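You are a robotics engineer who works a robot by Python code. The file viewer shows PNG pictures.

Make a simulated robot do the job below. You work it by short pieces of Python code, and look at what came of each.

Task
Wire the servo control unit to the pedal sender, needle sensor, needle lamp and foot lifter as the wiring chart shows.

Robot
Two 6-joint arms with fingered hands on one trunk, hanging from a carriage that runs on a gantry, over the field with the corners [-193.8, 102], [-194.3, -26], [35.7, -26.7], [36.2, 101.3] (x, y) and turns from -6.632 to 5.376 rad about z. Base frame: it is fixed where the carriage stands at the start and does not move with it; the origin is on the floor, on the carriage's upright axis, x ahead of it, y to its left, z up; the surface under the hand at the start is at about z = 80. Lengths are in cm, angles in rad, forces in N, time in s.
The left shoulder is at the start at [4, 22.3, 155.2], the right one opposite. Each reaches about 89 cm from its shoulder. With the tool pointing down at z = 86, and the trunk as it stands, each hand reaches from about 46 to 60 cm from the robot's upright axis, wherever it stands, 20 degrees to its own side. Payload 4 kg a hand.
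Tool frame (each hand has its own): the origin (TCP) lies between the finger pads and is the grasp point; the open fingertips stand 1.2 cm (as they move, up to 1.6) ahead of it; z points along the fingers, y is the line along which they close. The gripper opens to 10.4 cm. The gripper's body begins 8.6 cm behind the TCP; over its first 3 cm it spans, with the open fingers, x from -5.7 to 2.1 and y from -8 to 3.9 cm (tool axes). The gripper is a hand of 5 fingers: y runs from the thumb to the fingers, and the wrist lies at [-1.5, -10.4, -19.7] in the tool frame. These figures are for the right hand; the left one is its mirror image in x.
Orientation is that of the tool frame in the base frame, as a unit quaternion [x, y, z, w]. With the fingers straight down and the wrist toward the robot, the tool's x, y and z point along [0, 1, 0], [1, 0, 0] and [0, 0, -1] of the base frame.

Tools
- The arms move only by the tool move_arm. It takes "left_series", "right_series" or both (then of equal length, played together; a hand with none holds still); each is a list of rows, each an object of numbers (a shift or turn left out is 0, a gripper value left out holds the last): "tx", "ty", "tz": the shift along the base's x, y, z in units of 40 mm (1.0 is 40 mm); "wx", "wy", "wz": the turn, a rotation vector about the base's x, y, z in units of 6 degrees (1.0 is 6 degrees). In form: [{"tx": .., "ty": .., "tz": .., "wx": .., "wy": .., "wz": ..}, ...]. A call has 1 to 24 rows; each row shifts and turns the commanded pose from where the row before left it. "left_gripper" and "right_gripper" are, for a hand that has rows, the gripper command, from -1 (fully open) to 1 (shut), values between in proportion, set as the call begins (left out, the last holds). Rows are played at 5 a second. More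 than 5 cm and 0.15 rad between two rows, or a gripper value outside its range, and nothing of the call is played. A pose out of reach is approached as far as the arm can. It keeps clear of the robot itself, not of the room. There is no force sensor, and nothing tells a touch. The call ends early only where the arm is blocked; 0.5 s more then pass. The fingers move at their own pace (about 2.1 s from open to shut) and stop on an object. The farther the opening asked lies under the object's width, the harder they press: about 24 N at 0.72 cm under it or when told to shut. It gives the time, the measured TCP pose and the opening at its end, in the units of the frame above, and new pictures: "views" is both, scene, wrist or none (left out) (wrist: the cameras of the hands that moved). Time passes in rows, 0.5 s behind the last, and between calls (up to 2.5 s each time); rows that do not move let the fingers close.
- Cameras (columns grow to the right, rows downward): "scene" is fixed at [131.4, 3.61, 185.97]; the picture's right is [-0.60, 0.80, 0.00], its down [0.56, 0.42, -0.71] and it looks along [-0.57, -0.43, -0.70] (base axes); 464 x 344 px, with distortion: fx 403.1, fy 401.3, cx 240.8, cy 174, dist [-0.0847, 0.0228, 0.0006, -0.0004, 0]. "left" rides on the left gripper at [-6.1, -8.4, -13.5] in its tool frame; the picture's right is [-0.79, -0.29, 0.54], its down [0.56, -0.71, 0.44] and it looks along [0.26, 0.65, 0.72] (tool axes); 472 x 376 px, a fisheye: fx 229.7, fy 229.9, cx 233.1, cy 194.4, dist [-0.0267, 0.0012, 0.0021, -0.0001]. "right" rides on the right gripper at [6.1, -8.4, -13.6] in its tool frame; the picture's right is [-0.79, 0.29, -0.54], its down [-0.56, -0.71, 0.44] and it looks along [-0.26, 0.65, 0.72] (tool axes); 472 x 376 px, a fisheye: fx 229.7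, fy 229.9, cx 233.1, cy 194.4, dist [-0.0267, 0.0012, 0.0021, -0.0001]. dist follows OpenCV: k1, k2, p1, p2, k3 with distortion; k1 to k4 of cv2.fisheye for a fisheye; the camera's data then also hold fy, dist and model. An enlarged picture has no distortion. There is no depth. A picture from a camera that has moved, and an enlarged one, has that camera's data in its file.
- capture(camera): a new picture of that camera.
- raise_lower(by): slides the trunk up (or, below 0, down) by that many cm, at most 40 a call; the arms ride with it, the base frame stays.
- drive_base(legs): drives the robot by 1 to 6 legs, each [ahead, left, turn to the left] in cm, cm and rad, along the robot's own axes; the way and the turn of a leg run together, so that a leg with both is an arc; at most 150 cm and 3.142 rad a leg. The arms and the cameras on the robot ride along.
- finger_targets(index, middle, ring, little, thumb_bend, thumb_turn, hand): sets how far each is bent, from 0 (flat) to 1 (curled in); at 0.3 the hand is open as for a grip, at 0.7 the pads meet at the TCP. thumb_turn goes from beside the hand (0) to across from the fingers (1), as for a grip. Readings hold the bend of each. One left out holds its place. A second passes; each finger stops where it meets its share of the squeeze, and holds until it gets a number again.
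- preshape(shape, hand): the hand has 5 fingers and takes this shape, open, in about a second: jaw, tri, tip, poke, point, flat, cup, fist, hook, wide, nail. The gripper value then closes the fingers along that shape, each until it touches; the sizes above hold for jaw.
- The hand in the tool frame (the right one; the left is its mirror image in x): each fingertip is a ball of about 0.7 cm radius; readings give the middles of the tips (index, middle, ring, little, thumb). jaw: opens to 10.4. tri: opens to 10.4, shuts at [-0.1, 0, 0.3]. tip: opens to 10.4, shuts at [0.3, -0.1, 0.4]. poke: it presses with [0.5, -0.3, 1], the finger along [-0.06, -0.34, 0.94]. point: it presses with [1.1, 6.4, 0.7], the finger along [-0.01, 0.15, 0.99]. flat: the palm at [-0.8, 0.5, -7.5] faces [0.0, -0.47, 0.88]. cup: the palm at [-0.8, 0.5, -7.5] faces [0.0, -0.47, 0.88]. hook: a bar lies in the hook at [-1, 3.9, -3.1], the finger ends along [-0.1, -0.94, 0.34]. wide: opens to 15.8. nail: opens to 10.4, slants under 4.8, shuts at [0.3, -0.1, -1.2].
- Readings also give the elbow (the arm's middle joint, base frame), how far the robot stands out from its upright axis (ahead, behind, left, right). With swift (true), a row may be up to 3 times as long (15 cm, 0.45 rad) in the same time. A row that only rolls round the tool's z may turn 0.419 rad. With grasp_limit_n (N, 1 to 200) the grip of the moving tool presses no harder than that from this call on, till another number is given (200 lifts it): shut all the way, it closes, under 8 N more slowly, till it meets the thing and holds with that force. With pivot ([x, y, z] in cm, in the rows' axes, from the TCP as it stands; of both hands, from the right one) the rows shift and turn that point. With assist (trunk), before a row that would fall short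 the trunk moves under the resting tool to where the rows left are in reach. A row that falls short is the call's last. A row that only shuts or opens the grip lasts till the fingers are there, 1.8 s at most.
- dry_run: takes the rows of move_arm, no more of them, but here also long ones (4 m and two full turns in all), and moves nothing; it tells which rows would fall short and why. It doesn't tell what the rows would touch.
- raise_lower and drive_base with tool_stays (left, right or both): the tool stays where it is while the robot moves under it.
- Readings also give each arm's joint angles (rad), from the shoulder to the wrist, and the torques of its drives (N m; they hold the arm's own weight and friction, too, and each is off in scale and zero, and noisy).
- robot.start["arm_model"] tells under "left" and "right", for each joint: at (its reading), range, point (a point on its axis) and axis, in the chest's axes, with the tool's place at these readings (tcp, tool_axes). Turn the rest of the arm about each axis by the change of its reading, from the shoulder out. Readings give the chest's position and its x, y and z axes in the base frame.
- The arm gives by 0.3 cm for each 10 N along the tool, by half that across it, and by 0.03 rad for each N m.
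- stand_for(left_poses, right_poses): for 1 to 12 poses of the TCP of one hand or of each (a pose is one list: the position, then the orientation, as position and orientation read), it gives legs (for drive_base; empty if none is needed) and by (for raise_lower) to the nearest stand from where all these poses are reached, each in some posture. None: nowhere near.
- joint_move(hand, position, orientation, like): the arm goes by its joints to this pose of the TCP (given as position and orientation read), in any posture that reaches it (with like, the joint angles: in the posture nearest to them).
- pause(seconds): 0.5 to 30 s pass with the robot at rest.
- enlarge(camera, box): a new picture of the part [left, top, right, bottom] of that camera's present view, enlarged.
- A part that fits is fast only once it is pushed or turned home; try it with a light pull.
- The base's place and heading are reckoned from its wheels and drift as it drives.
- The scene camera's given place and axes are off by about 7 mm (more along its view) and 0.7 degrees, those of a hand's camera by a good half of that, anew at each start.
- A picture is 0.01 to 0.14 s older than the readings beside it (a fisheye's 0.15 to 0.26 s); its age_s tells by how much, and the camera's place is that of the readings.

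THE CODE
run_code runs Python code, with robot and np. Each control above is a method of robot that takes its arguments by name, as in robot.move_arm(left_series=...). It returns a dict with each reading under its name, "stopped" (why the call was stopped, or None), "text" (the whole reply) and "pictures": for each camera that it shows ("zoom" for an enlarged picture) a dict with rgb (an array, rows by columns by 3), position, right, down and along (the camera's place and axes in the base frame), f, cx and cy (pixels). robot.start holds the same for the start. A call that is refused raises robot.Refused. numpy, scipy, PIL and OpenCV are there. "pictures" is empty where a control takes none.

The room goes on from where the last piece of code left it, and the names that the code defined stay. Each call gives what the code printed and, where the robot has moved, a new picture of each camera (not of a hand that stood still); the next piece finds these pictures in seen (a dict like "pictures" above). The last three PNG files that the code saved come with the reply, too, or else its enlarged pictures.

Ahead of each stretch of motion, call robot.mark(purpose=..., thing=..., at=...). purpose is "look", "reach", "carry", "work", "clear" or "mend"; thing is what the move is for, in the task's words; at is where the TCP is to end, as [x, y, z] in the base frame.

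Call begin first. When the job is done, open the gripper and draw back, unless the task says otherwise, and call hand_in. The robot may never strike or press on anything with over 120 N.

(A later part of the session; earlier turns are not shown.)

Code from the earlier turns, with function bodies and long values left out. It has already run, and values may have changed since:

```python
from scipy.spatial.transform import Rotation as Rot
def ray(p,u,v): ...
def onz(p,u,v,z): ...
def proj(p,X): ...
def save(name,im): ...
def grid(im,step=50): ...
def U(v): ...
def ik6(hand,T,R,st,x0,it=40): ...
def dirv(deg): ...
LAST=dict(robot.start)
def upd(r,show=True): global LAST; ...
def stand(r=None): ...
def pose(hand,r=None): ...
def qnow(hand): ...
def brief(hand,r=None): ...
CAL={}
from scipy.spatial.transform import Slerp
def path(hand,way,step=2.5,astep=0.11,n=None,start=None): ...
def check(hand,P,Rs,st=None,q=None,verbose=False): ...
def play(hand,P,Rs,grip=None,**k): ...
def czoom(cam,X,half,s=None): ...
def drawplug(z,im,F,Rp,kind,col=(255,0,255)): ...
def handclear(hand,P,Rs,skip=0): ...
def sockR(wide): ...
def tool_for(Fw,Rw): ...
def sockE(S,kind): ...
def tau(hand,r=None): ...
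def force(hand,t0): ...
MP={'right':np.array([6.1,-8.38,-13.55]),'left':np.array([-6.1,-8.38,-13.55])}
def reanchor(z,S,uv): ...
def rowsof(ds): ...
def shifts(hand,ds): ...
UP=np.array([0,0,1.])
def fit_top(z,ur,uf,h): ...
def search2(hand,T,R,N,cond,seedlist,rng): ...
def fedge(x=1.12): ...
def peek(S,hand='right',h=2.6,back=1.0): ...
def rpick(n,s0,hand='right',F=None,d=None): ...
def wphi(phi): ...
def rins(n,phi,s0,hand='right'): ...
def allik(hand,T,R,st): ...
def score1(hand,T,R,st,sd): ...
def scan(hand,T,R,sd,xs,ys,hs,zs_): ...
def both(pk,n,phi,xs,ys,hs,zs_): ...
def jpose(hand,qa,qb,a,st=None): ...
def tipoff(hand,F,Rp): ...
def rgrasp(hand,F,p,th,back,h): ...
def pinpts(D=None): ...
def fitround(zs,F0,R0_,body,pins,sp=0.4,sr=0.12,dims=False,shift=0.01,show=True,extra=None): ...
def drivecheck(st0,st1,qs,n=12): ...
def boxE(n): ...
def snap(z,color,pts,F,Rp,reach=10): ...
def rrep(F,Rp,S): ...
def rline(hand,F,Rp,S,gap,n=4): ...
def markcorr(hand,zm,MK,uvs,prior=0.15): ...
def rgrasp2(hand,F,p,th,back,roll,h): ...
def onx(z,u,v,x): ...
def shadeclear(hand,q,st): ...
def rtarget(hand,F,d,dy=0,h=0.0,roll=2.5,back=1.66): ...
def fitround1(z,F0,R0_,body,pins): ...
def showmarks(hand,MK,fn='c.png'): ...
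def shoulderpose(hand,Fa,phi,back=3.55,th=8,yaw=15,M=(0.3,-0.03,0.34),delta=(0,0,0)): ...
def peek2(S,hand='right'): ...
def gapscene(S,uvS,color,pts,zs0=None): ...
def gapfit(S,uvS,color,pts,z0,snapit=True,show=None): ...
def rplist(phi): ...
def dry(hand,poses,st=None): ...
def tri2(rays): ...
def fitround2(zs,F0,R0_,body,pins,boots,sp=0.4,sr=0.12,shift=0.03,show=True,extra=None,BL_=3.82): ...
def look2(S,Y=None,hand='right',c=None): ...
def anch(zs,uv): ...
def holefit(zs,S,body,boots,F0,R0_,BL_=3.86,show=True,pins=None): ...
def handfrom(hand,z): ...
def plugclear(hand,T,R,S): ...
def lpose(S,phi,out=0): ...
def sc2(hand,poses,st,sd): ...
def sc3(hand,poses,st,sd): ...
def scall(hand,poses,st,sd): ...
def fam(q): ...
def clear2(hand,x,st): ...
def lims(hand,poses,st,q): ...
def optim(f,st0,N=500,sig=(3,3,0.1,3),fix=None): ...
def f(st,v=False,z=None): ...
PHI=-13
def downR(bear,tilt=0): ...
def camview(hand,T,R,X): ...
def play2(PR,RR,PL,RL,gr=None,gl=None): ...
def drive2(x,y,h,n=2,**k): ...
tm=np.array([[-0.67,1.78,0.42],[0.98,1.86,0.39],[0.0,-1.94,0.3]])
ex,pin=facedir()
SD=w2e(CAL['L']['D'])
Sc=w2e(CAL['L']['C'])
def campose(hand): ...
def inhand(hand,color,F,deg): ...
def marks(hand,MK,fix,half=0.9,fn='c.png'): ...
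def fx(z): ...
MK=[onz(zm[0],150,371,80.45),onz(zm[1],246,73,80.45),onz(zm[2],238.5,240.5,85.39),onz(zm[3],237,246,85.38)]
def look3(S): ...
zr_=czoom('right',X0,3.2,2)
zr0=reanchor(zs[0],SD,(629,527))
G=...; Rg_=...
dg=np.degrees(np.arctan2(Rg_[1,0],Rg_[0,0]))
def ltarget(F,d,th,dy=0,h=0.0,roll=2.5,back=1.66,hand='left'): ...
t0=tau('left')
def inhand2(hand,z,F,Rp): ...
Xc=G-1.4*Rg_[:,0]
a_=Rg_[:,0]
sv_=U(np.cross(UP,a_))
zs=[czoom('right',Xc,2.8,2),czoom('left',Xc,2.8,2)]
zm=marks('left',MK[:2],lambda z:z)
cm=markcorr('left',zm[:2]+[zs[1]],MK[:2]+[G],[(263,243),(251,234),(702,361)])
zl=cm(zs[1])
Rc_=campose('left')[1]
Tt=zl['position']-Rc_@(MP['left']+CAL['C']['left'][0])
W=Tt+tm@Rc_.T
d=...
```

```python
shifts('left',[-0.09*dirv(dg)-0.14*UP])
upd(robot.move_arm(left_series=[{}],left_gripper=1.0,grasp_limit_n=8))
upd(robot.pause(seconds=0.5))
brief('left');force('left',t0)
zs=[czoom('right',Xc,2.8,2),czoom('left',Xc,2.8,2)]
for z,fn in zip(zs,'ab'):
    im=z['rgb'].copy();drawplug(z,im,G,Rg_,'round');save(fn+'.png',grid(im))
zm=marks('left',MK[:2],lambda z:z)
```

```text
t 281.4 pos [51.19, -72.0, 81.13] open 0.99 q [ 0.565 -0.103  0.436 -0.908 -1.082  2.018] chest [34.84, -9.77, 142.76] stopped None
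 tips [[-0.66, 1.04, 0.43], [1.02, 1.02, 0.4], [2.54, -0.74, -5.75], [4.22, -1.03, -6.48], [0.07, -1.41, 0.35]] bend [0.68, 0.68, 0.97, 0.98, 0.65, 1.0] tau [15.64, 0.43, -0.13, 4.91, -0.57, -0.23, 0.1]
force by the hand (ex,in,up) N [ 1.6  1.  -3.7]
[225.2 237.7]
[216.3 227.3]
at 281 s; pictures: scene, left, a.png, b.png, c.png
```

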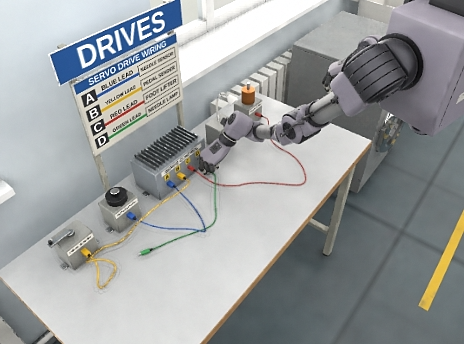

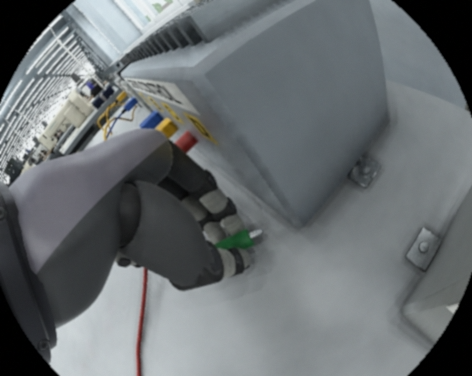

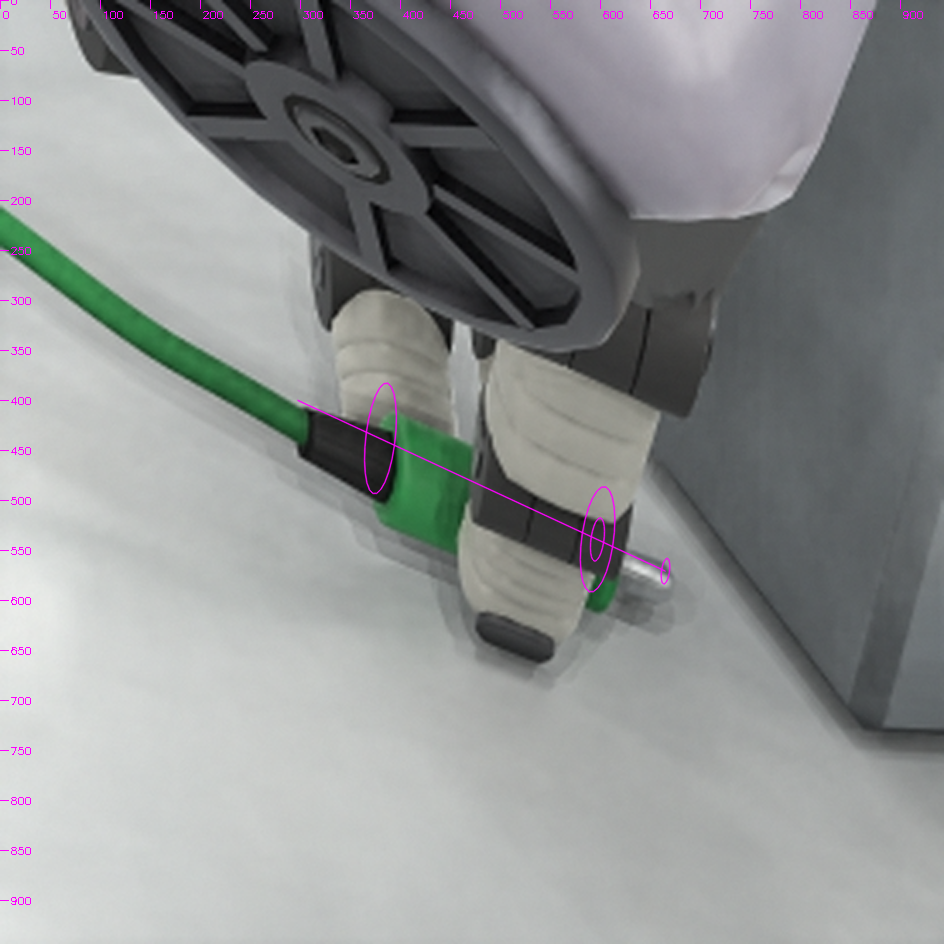

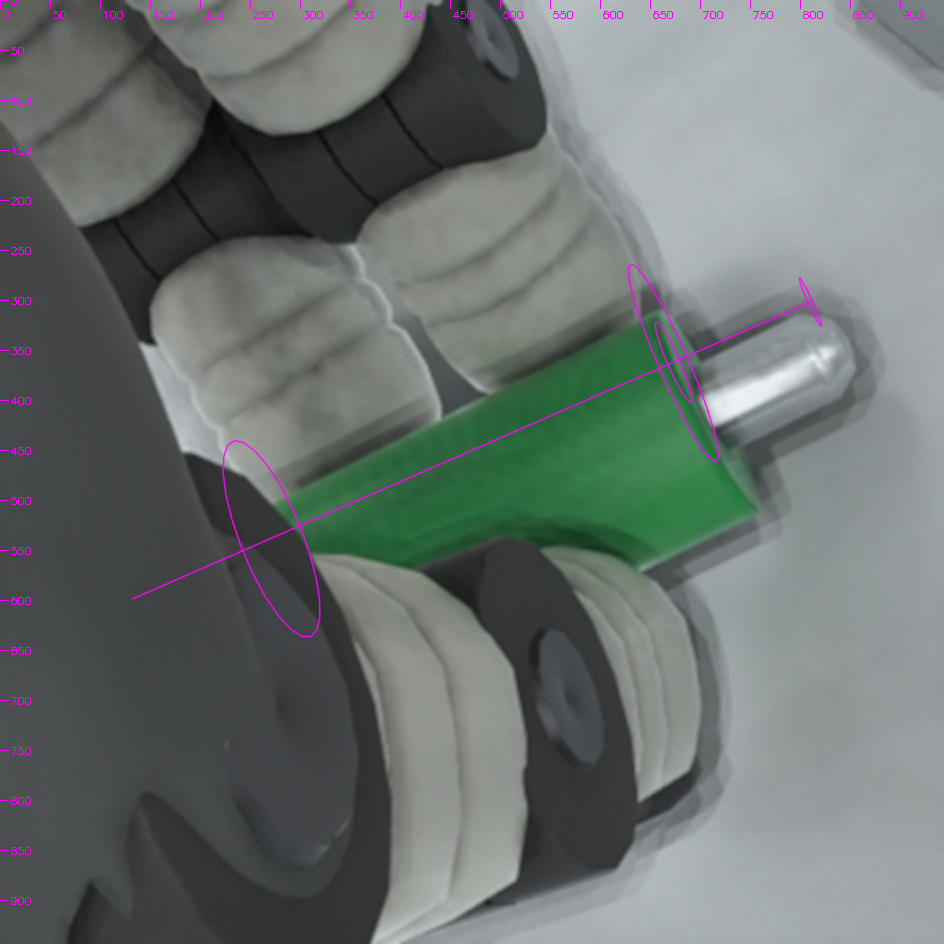

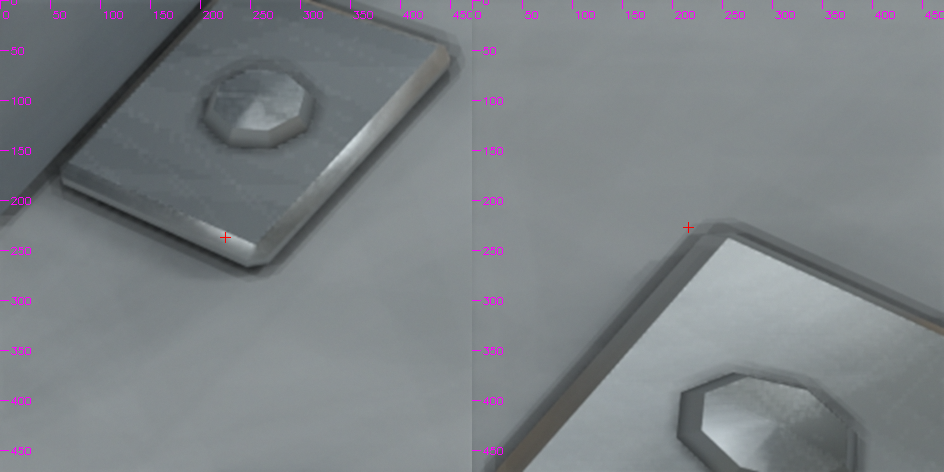

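```python
cm=markcorr('left',zm[:2],MK[:2],[(255,245),(257,238)]);zl=cm(zs[1])
zr=dict(zs[0]);zq=czoom('right',SD,2.0,2);print(proj(zq,SD));save('c.png',grid(zq['rgb']))
dR=zr0['position']-zr['position'];print(dR)
u0=proj(zr_,onz(zr_,806,745,80.14))[0];Xcorner=onz(zr_,806,745,80.14);zr=reanchor(zr,Xcorner,(864,730))
Fq=G-0.25*sv_
br=snap(zr,'green',[(405,415),(440,427),(465,438),(400,529),(430,541),(452,550),(600,611),(615,595)],Fq,Rg_,reach=7)
bl=snap(zl,'green',[(300,492),(400,440),(470,405),(560,361),(640,322),(660,562),(700,540),(745,518)],Fq,Rg_,reach=8)+[(661,311),(760,511)]
F,Rp=fitround2([zr,zl],Fq,Rg_,[br,bl],[[(645,558),(673,580),(655,597)],[(730,340),(810,313),(855,352),(840,395),(780,428)]],[(303,432),None],BL_=3.85,shift=0.02)
h=inhand2('left',zl,F,Rp);Rc_=campose('left')[1];HF=h;HR=Rc_.T@Rp
tt=np.array(LAST['left_fingertips'])[[0,1,4]]-HF;a=HR[:,0];u_=U(np.array([0,0,1.])-a*a[2]);print('tips along, side, beyond axis',(tt@np.c_[a,np.cross(u_,a),u_]).round(2))
```

```text
marks [0.17 0.08 0.06] [-0.01 -0.    0.01] [0.005 0.003]
[[482.095 485.477]]
[0.044 0.055 0.009]
F [ 50.594 -73.29   80.623] axis [-0.335 -0.935 -0.113] sd [0.03 0.02 0.04] [0.6 0.5] res [ 0  0  0  0  0  0  0  0 -2 -1 -3  0  0  1  1  0  1  1  2  2  1  1  2  4  1 -2  0  2] boot 3.82 shift [-0.01  0.02 -0.01 -0.02]
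in hand [-1.36 -0.33  0.75] [-0.98   0.006  0.197]
tips along, side, beyond axis [[-0.74 -1.38 -0.17]
 [-2.4  -1.37  0.13]
 [-1.49  1.07 -0.1 ]]
at 281 s; pictures: c.png, f0.png, f1.png
```

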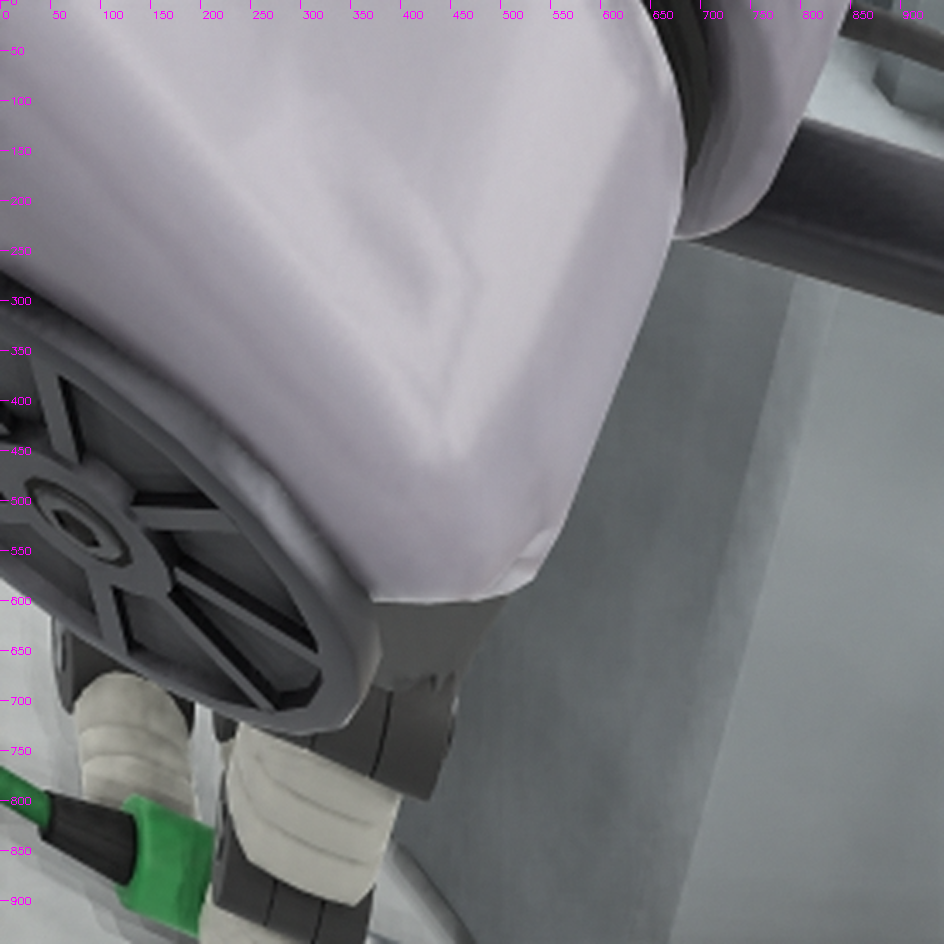

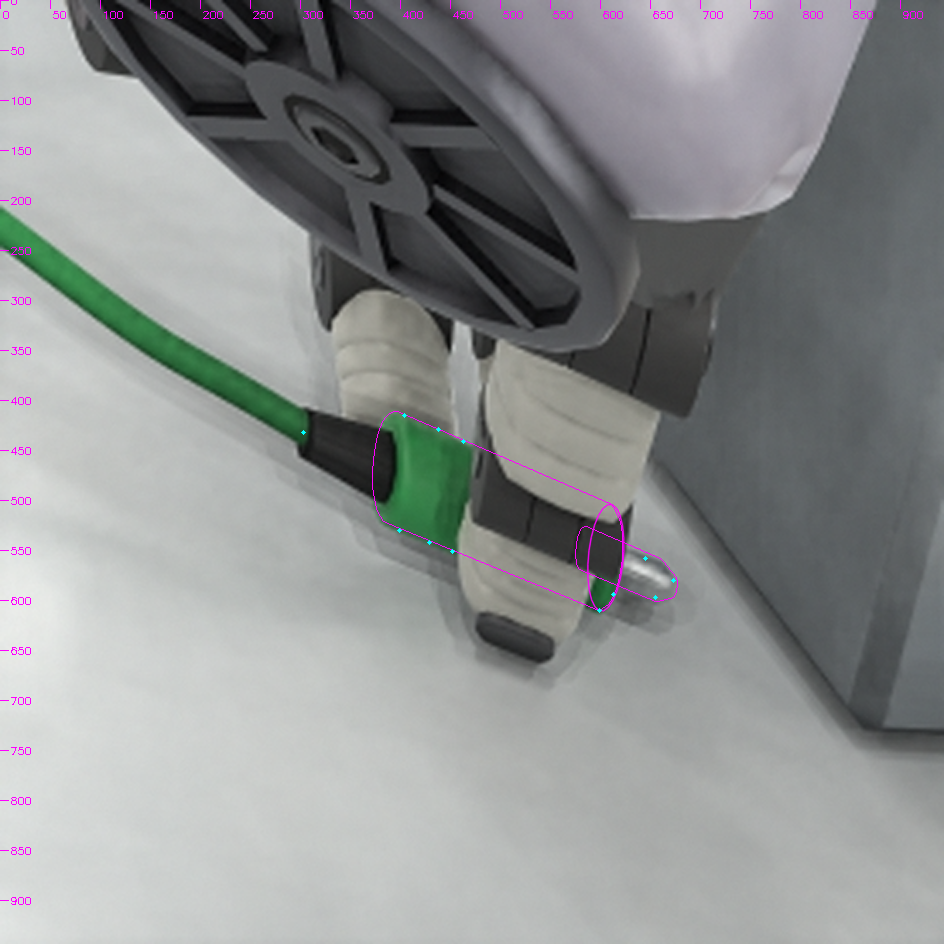

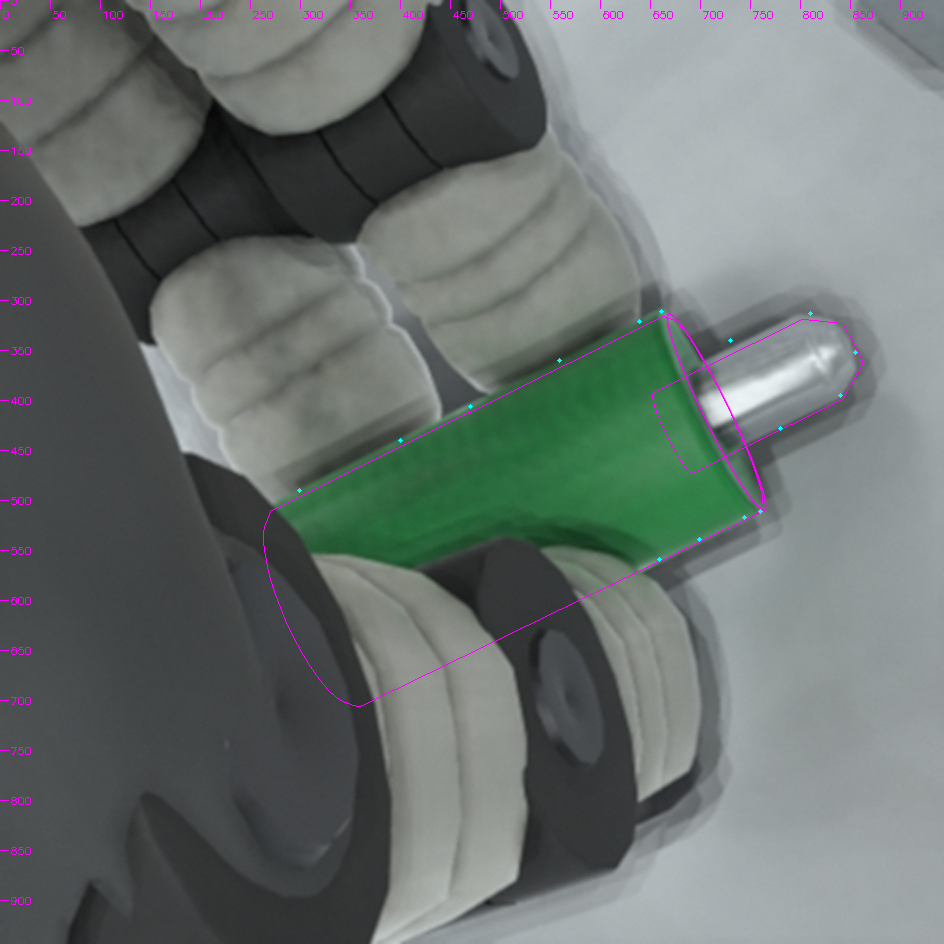

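```python
T,R=pose('left');Tt=F-R@HF;z_=U(np.array([0,0,-1.])-a*(-a[2]));HR=np.c_[a,np.cross(z_,a),z_]
Te,Re=tool_for(SD-(0.92+0.6)*pin,sockR(-wphi(PHI)));Te=Te-(Tt-T)+0.08*UP;print(Tt-T,Te)
Rm=Slerp([0,1],Rot.from_matrix([R,Re]))(0.7).as_matrix()
P,Rs=path('left',[(T+[0,0.15,1.5],R),(Te-0.9*pin+[-0.5,0,-0.9],Rm),(Te,Re)],step=1.1,astep=0.085);check('left',P,Rs)
q=qnow('left')
for T_,R_,h in zip(P,Rs,handclear('left',P,Rs)):
    q,s=ik6('left',T_,R_,stand(),q);print(T_.round(1),h,shadeclear('left',q,stand())[0],plugclear('left',T_,R_,Sc)[0],'pin gap %.1f'%((SD-(T_+(Tt-T)+R_@(HF+0.92*a)))@pin))
robot.mark(purpose='mend',thing='first green plug back to socket D',at=Te.round(1).tolist())
P=np.r_[P,P[-1:],P[-1:],P[-1:]];Rs=np.r_[Rs,Rs[-1:],Rs[-1:],Rs[-1:]]
play('left',P,Rs);brief('left');t0=tau('left')
zs=look3(SD);zm=marks('left',MK[:3]+MK[2:3],lambda z:z)
```

```text
[ 0.187 -0.063  0.134] [ 53.03  -72.722  85.756]
rows 9 margin 0.29 sv 4.0 clear 2.0 shade max dq 0.07 end q [ 0.485 -0.038  0.859 -0.503 -1.321  2.027]
[ 51.2 -72.   81.1] (1.1, 'ctl', 0) 3.5 1.64 pin gap 1.6
[ 51.2 -71.9  81.8] (1.1, 'ctl', 0) 3.5 1.62 pin gap 1.7
[ 51.2 -71.9  82.5] (1.2, 'ctl', 0) 3.5 1.76 pin gap 1.8
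[ 51.3 -71.8  83.1] (1.4, 'ctl', 0) 3.6 1.72 pin gap 1.7
[ 51.6 -71.8  83.7] (1.6, 'ctl', 0) 4.1 1.42 pin gap 1.7
[ 52.  -71.8  84.2] (1.9, 'ctl', 0) 4.2 1.05 pin gap 1.6
[ 52.4 -71.8  84.6] (2.2, 'ctl', 7) 4.1 0.73 pin gap 1.6
[ 52.7 -71.9  85.1] (2.3, 'ctl', 7) 4.1 0.5 pin gap 1.5
[ 52.9 -72.3  85.5] (2.1, 'ctl', 7) 4.0 0.38 pin gap 1.0
[ 53.  -72.7  85.8] (1.8, 'ctl', 7) 3.9 0.36 pin gap 0.6
t 284.0 pos [53.07, -72.76, 85.76] open 0.82 q [ 0.49  -0.038  0.85  -0.504 -1.321  2.032] chest [34.85, -9.76, 142.77] stopped None
 tips [[-0.66, 1.04, 0.43], [1.02, 1.02, 0.4], [2.68, -0.43, -6.43], [4.25, -0.69, -7.01], [0.07, -1.41, 0.35]] bend [0.68, 0.68, 1.0, 1.0, 0.65, 1.0] tau [17.67, 0.37, -0.52, 6.4, -0.97, 0.08, 0.1]
[[625.962 525.036]]
[[755.214 310.793]]
[229.5 232.6]
[225.9 221.9]
[235.3 238.7]
[235.3 238.7]
at 284 s; pictures: scene, left, a.png, b.png, c.png
```

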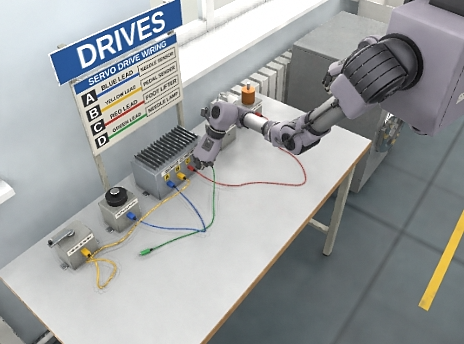

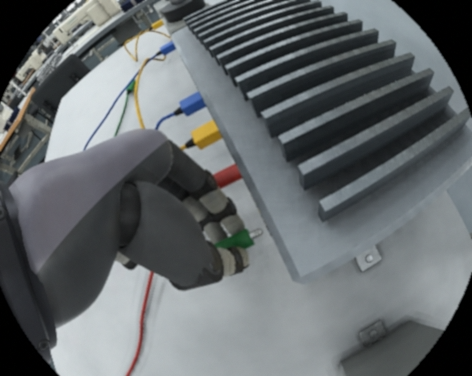

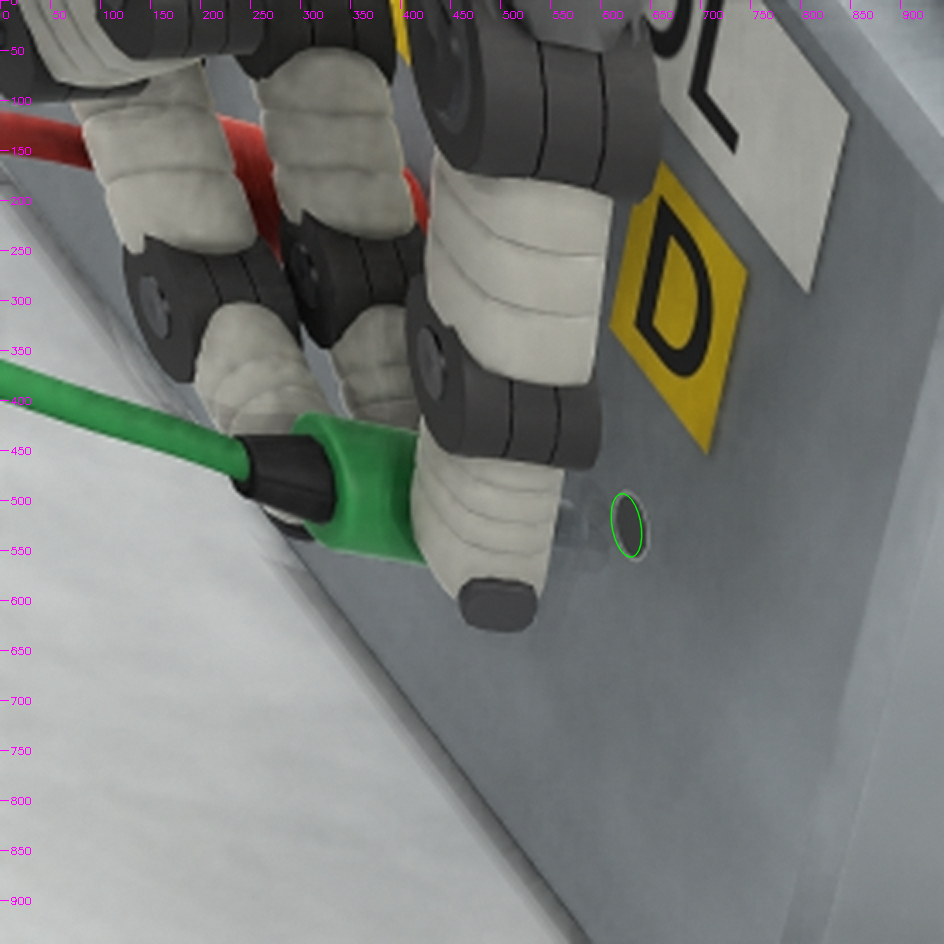

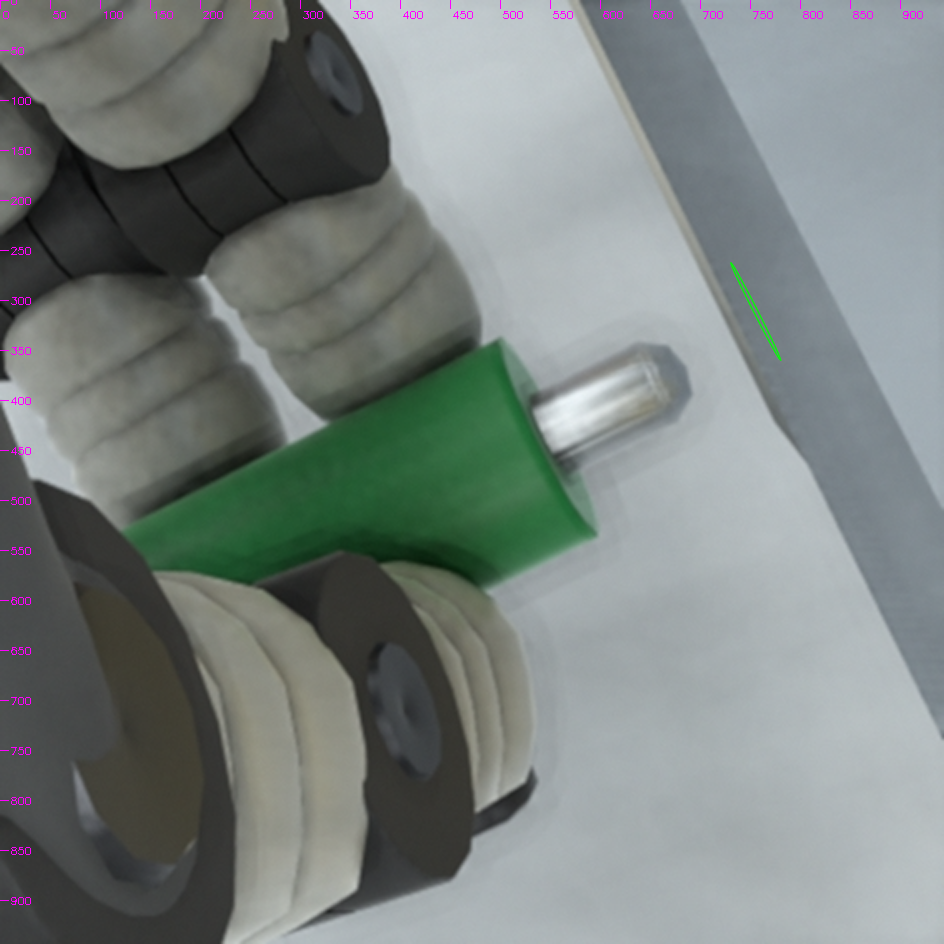

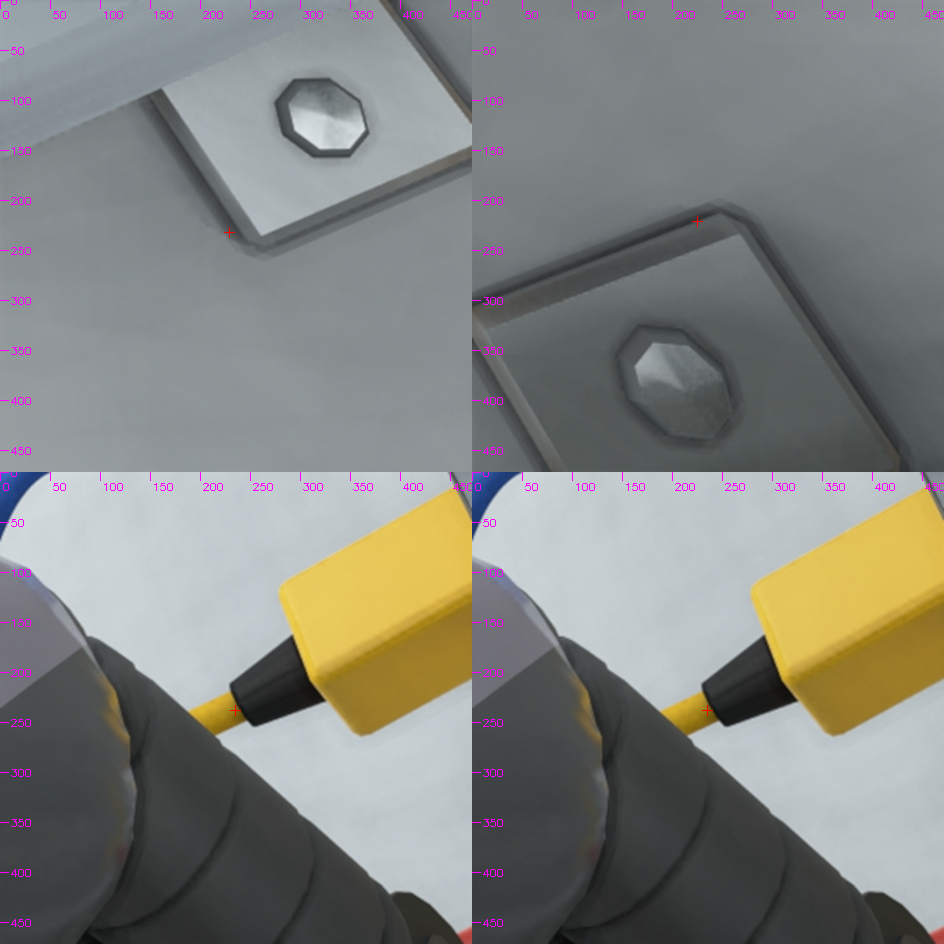

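```python
cm=markcorr('left',zm[:3],MK[:3],[(261,237),(267,234),(241.5,234)]);zl=cm(zs[1]);zr=reanchor(zs[0],SD,(631,525.5))
F=SD-1.55*pin;Rp=pose('left')[1]@HR
br=snap(zr,'green',[(320,414),(365,423),(405,432),(345,551),(385,557),(412,561)],F,Rp,reach=6)
bl=snap(zl,'green',[(140,521),(230,473),(305,435),(470,353),(505,580),(545,561),(585,541)],F,Rp,reach=8)+[(500,339),(598,535)]
F,Rp=fitround2([zr,zl],F,Rp,[br,bl],[[],[(565,378),(630,347),(668,345),(691,385),(680,415),(620,450)]],[(237,463),None],extra=sockE(SD,'round'),BL_=3.84,sp=0.3,sr=0.04,shift=0.02)
rrep(F,Rp,SD);h=inhand2('left',zl,F,Rp)
```

```text
marks [ 0.13  0.16 -0.15] [ 0.06  0.01 -0.11] [0.011 0.006 0.006]
F [ 52.759 -74.174  85.297] axis [ 0.    -1.    -0.007] sd [0.03 0.02 0.04] [0.7 0.5] res [ 0  0  0  1  1  0  0  0  0  1  0  1  1  1  0  1  2  0  0  1 -2  0  0] boot 3.85 shift [-0.    0.01 -0.   -0.01]
tip-socket (ex,in,up) [-0.01 -0.69 -0.15] axis deg (ex,up) [ 0.2 -0.4]
in hand [-1.35 -0.29  0.74] [-0.98   0.007  0.201]
at 284 s; pictures: f0.png, f1.png
```

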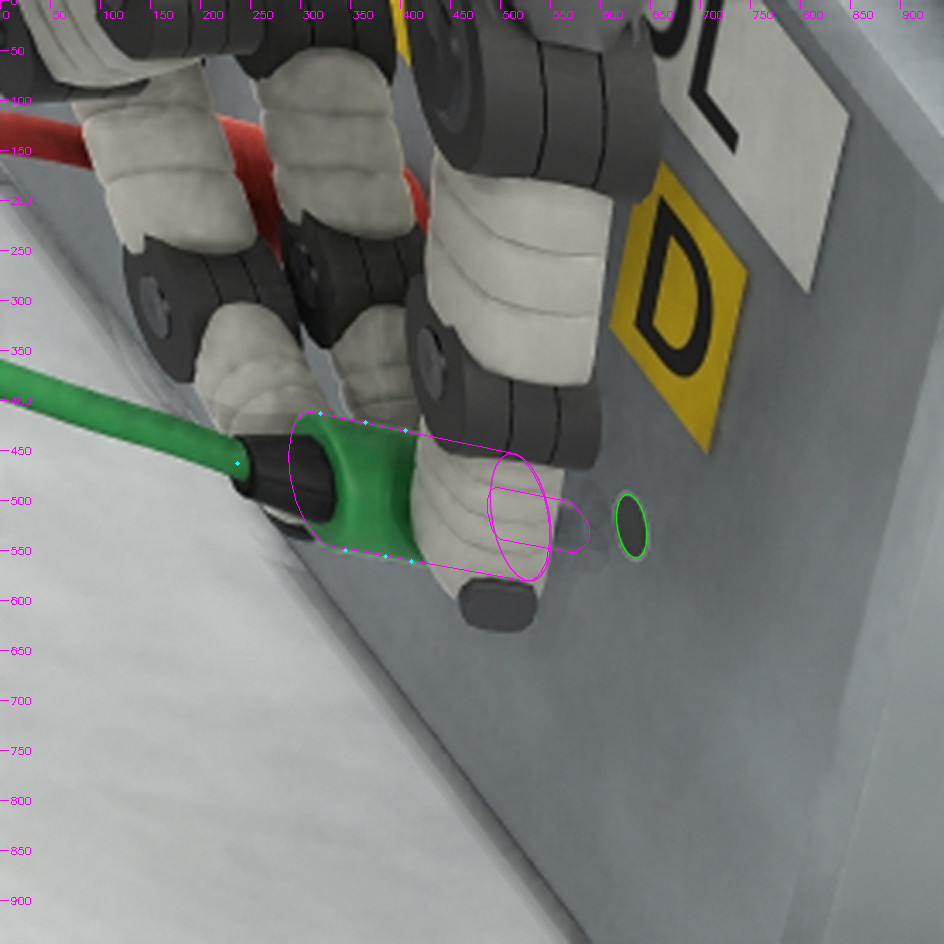

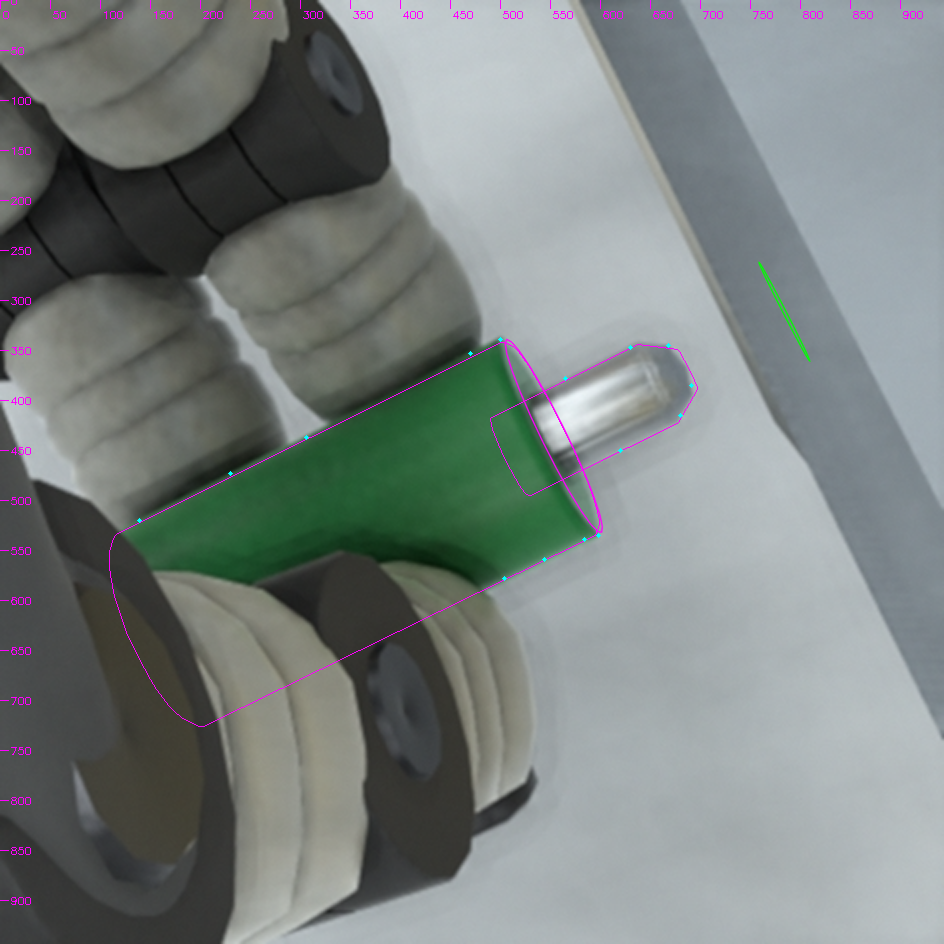

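```python
robot.mark(purpose='work',thing='first green plug into socket D',at=(pose('left')[0]+1.6*pin).round(1).tolist())
d=0.52*pin+0.15*UP+0.01*ex
upd(robot.move_arm(left_series=rowsof([d/2,d/2,0*d,0*d,0*d]),left_gripper=1.0,grasp_limit_n=24))
brief('left');force('left',t0)
zs=look3(SD);zm=marks('left',MK[:3]+MK[2:3],lambda z:z)
```

```text
t 285.1 pos [53.05, -73.12, 86.01] open 0.68 q [ 0.506 -0.037  0.833 -0.503 -1.318  2.032] chest [34.85, -9.76, 142.77] stopped None
 tips [[-0.63, 0.98, 0.39], [1.02, 1.02, 0.4], [2.7, -0.43, -6.68], [4.42, -0.7, -7.12], [0.13, -1.21, 0.21]] bend [0.69, 0.68, 1.0, 1.0, 0.65, 1.0] tau [16.92, 1.55, -0.17, 6.72, -0.97, 0.1, 0.06]
force by the hand (ex,in,up) N [ 1.6 -0.  -0.4]
[[625.525 524.466]]
[[748.911 309.433]]
[230.7 230.3]
[226.3 227. ]
[236.4 236.8]
[236.4 236.8]
at 285 s; pictures: scene, left, a.png, b.png, c.png
```

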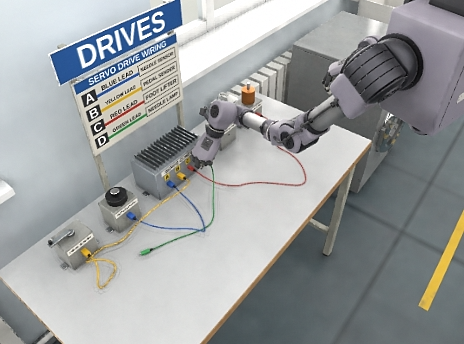

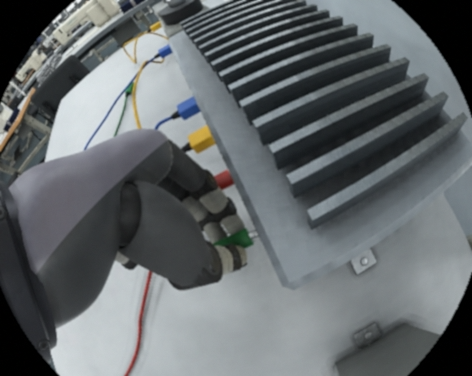

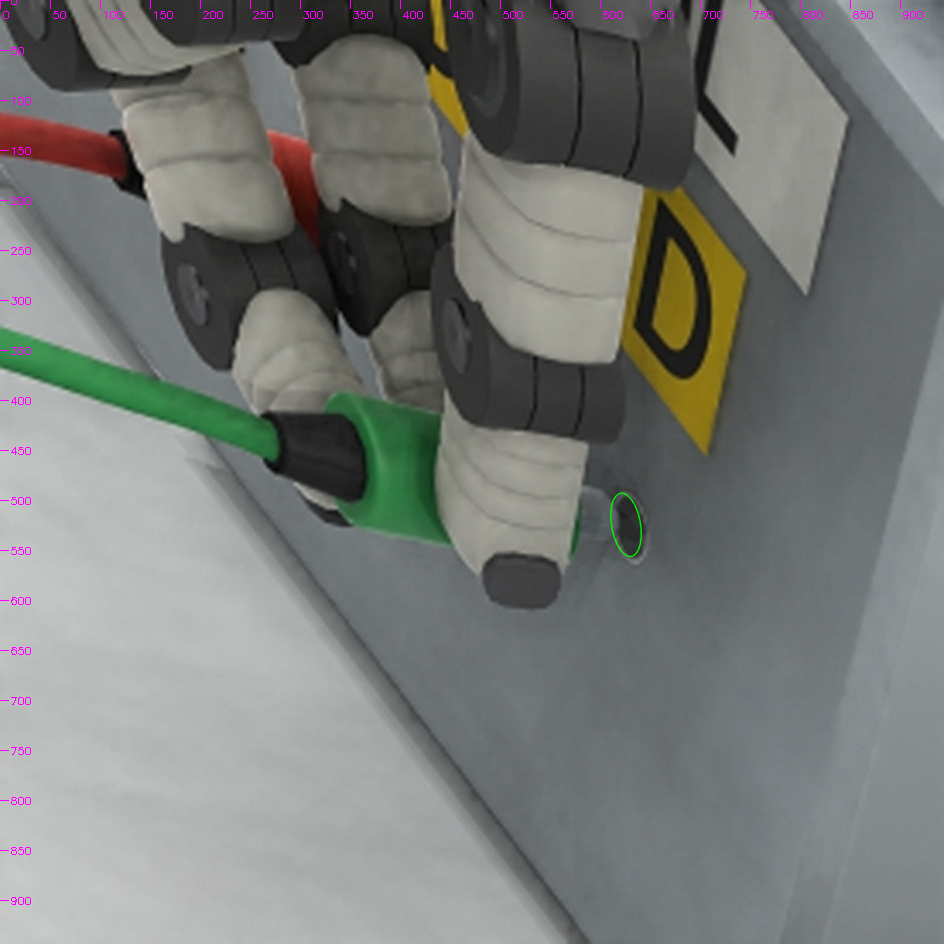

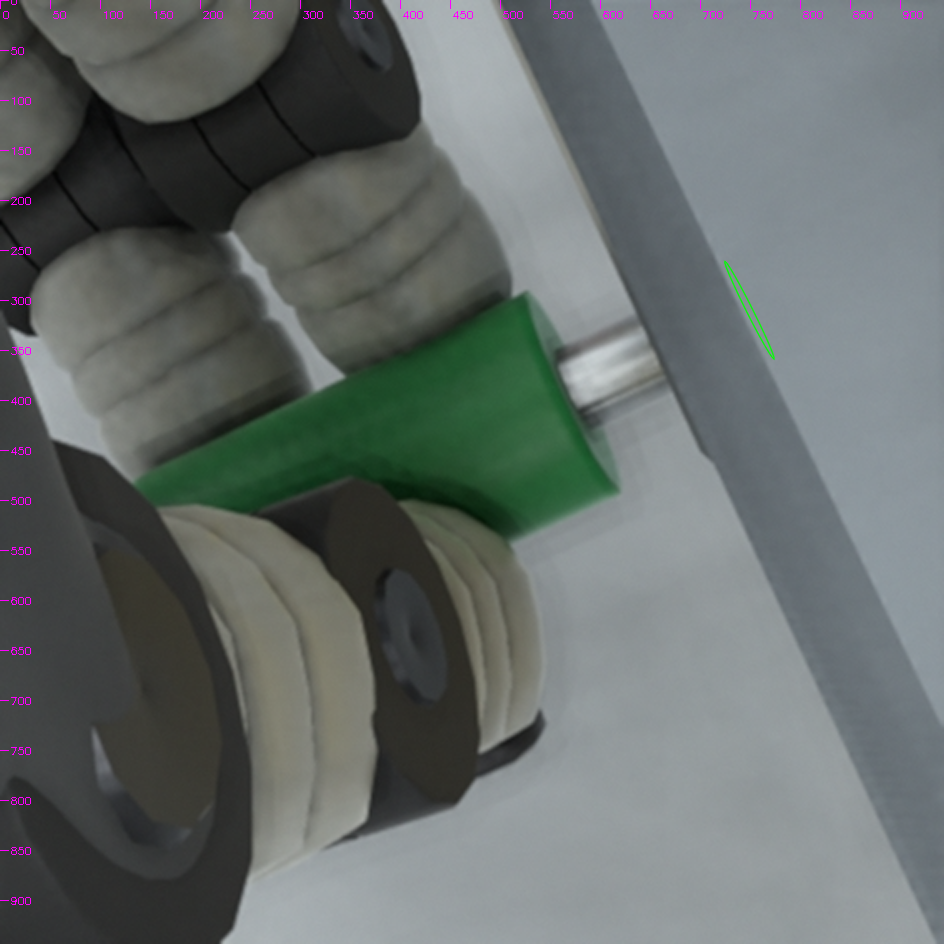

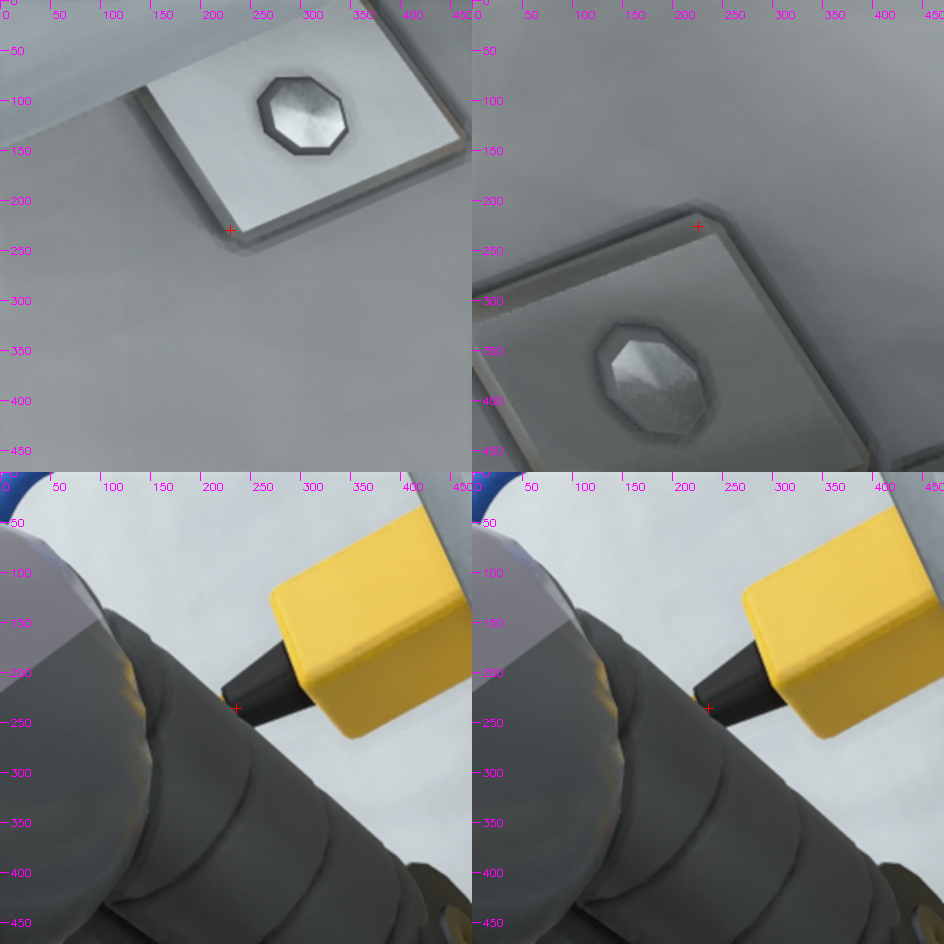

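```python
cm=markcorr('left',zm[:3],MK[:3],[(243,232),(245,233),(234.5,236.5)]);zl=cm(zs[1]);zr=reanchor(zs[0],SD,(630,527))
F=SD-1.1*pin
br=snap(zr,'green',[(352,394),(395,403),(432,411),(375,533),(410,539),(440,544),(580,528)],F,Rp,reach=6)
bl=snap(zl,'green',[(150,473),(240,428),(325,387),(495,306),(530,531),(570,512),(605,497)],F,Rp,reach=8)+[(527,292),(620,490)]
F,Rp=fitround2([zr,zl],F,Rp,[br,bl],[[],[]],[(268,441),None],extra=sockE(SD,'round'),BL_=3.85,sp=0.3,sr=0.04,shift=0.02)
rrep(F,Rp,SD);h=inhand2('left',zl,F,Rp)
```

```text
marks [ 0.06  0.04 -0.09] [ 0.05 -0.   -0.16] [0.003 0.004 0.006]
F [ 52.794 -74.64   85.55 ] axis [-0.023 -1.    -0.01 ] sd [0.03 0.04 0.04] [0.7 0.5] res [1 1 0 1 1 0 0 0 0 0 1 0 1 0 0 0 1 1] boot 3.87 shift [-0.    0.01 -0.   -0.01]
tip-socket (ex,in,up) [ 0.   -0.23  0.1 ] axis deg (ex,up) [-1.1 -0.6]
in hand [-1.36 -0.26  0.73] [-0.978 -0.015  0.208]
at 285 s; pictures: f0.png, f1.png
```

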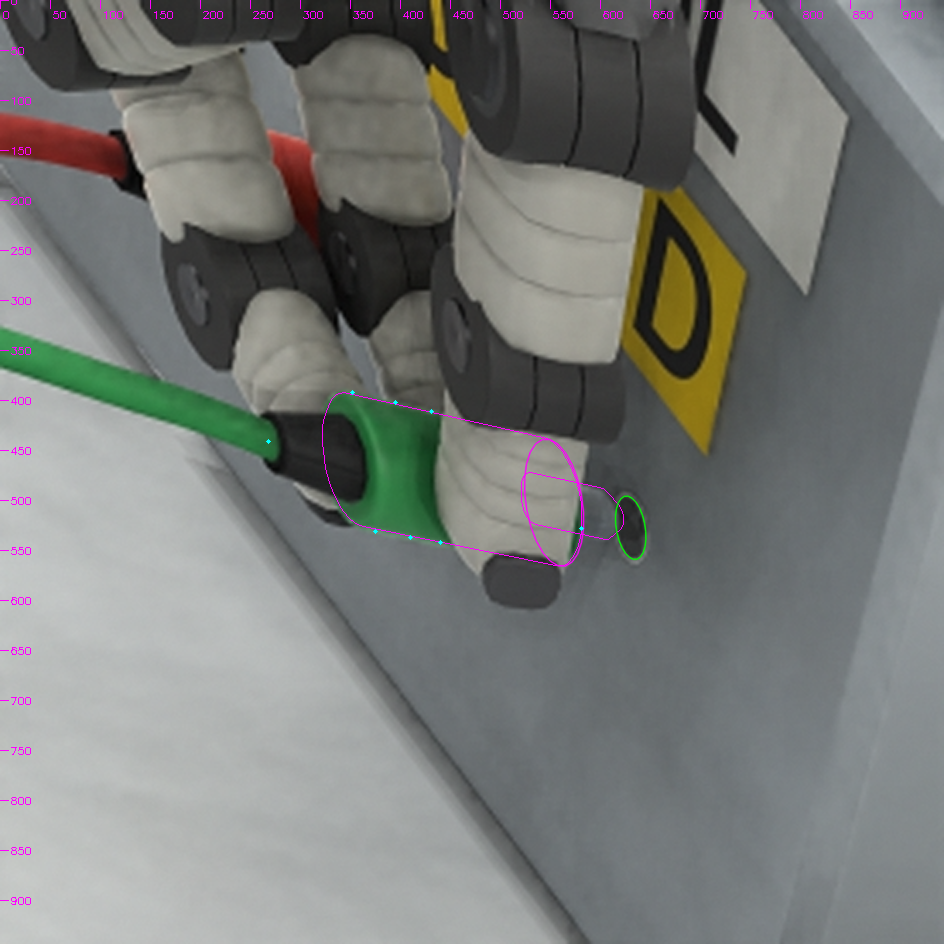

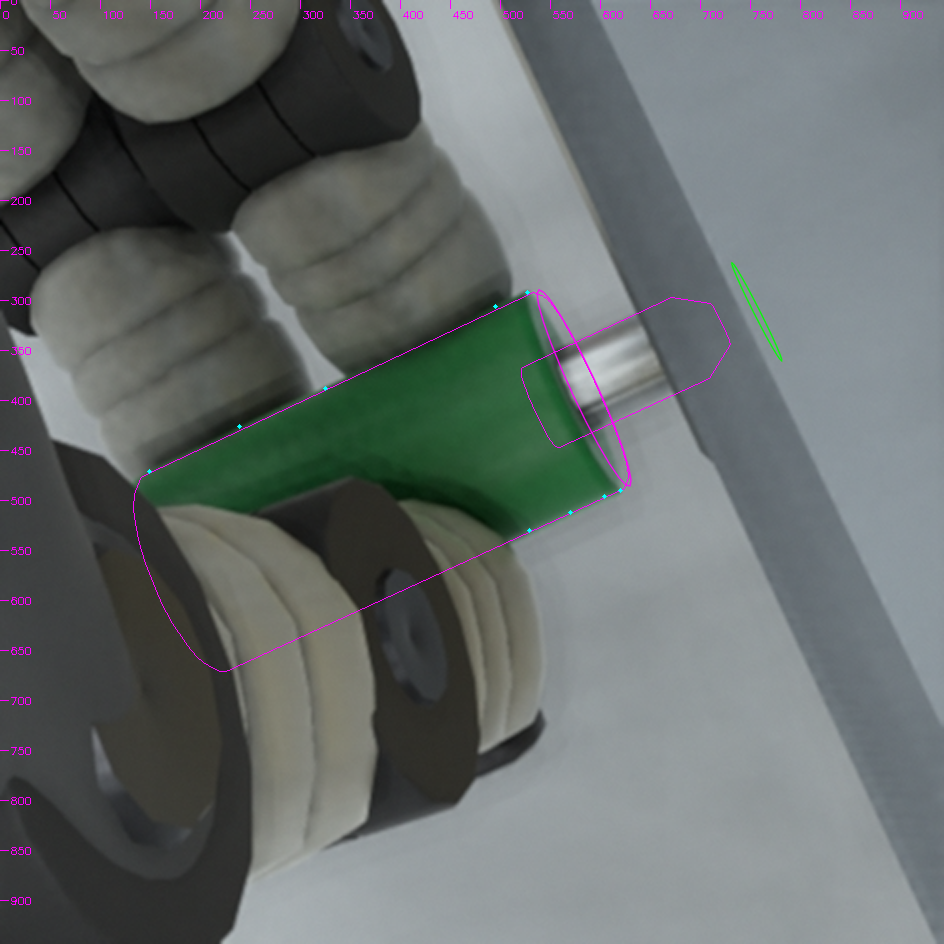

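```python
d=1.2*pin+0.36*UP
shifts('left',[0.2*pin-0.09*UP,0.27*pin]+[d/3]*3+[0*d,0*d])
brief('left');force('left',t0)
zs=look3(SD);zm=marks('left',MK[:2],lambda z:z)
```

```text
t 286.6 pos [53.15, -74.03, 86.01] open 0.68 q [ 0.564 -0.03   0.738 -0.497 -1.295  2.04 ] chest [34.98, -9.62, 142.9] stopped None
 tips [[-0.56, 0.89, 0.24], [1.02, 1.02, 0.4], [2.7, -0.43, -6.68], [4.42, -0.7, -7.12], [0.21, -1.17, 0.22]] bend [0.69, 0.68, 1.0, 1.0, 0.65, 1.0] tau [24.13, 2.92, 0.15, 9.74, -1.75, 2.25, 0.41]
force by the hand (ex,in,up) N [ 1.3 11.8  0.1]
[[620.262 520.678]]
[[759.279 308.183]]
[227.1 229.9]
[228.3 225.8]
at 287 s; pictures: scene, left, a.png, b.png, c.png
```

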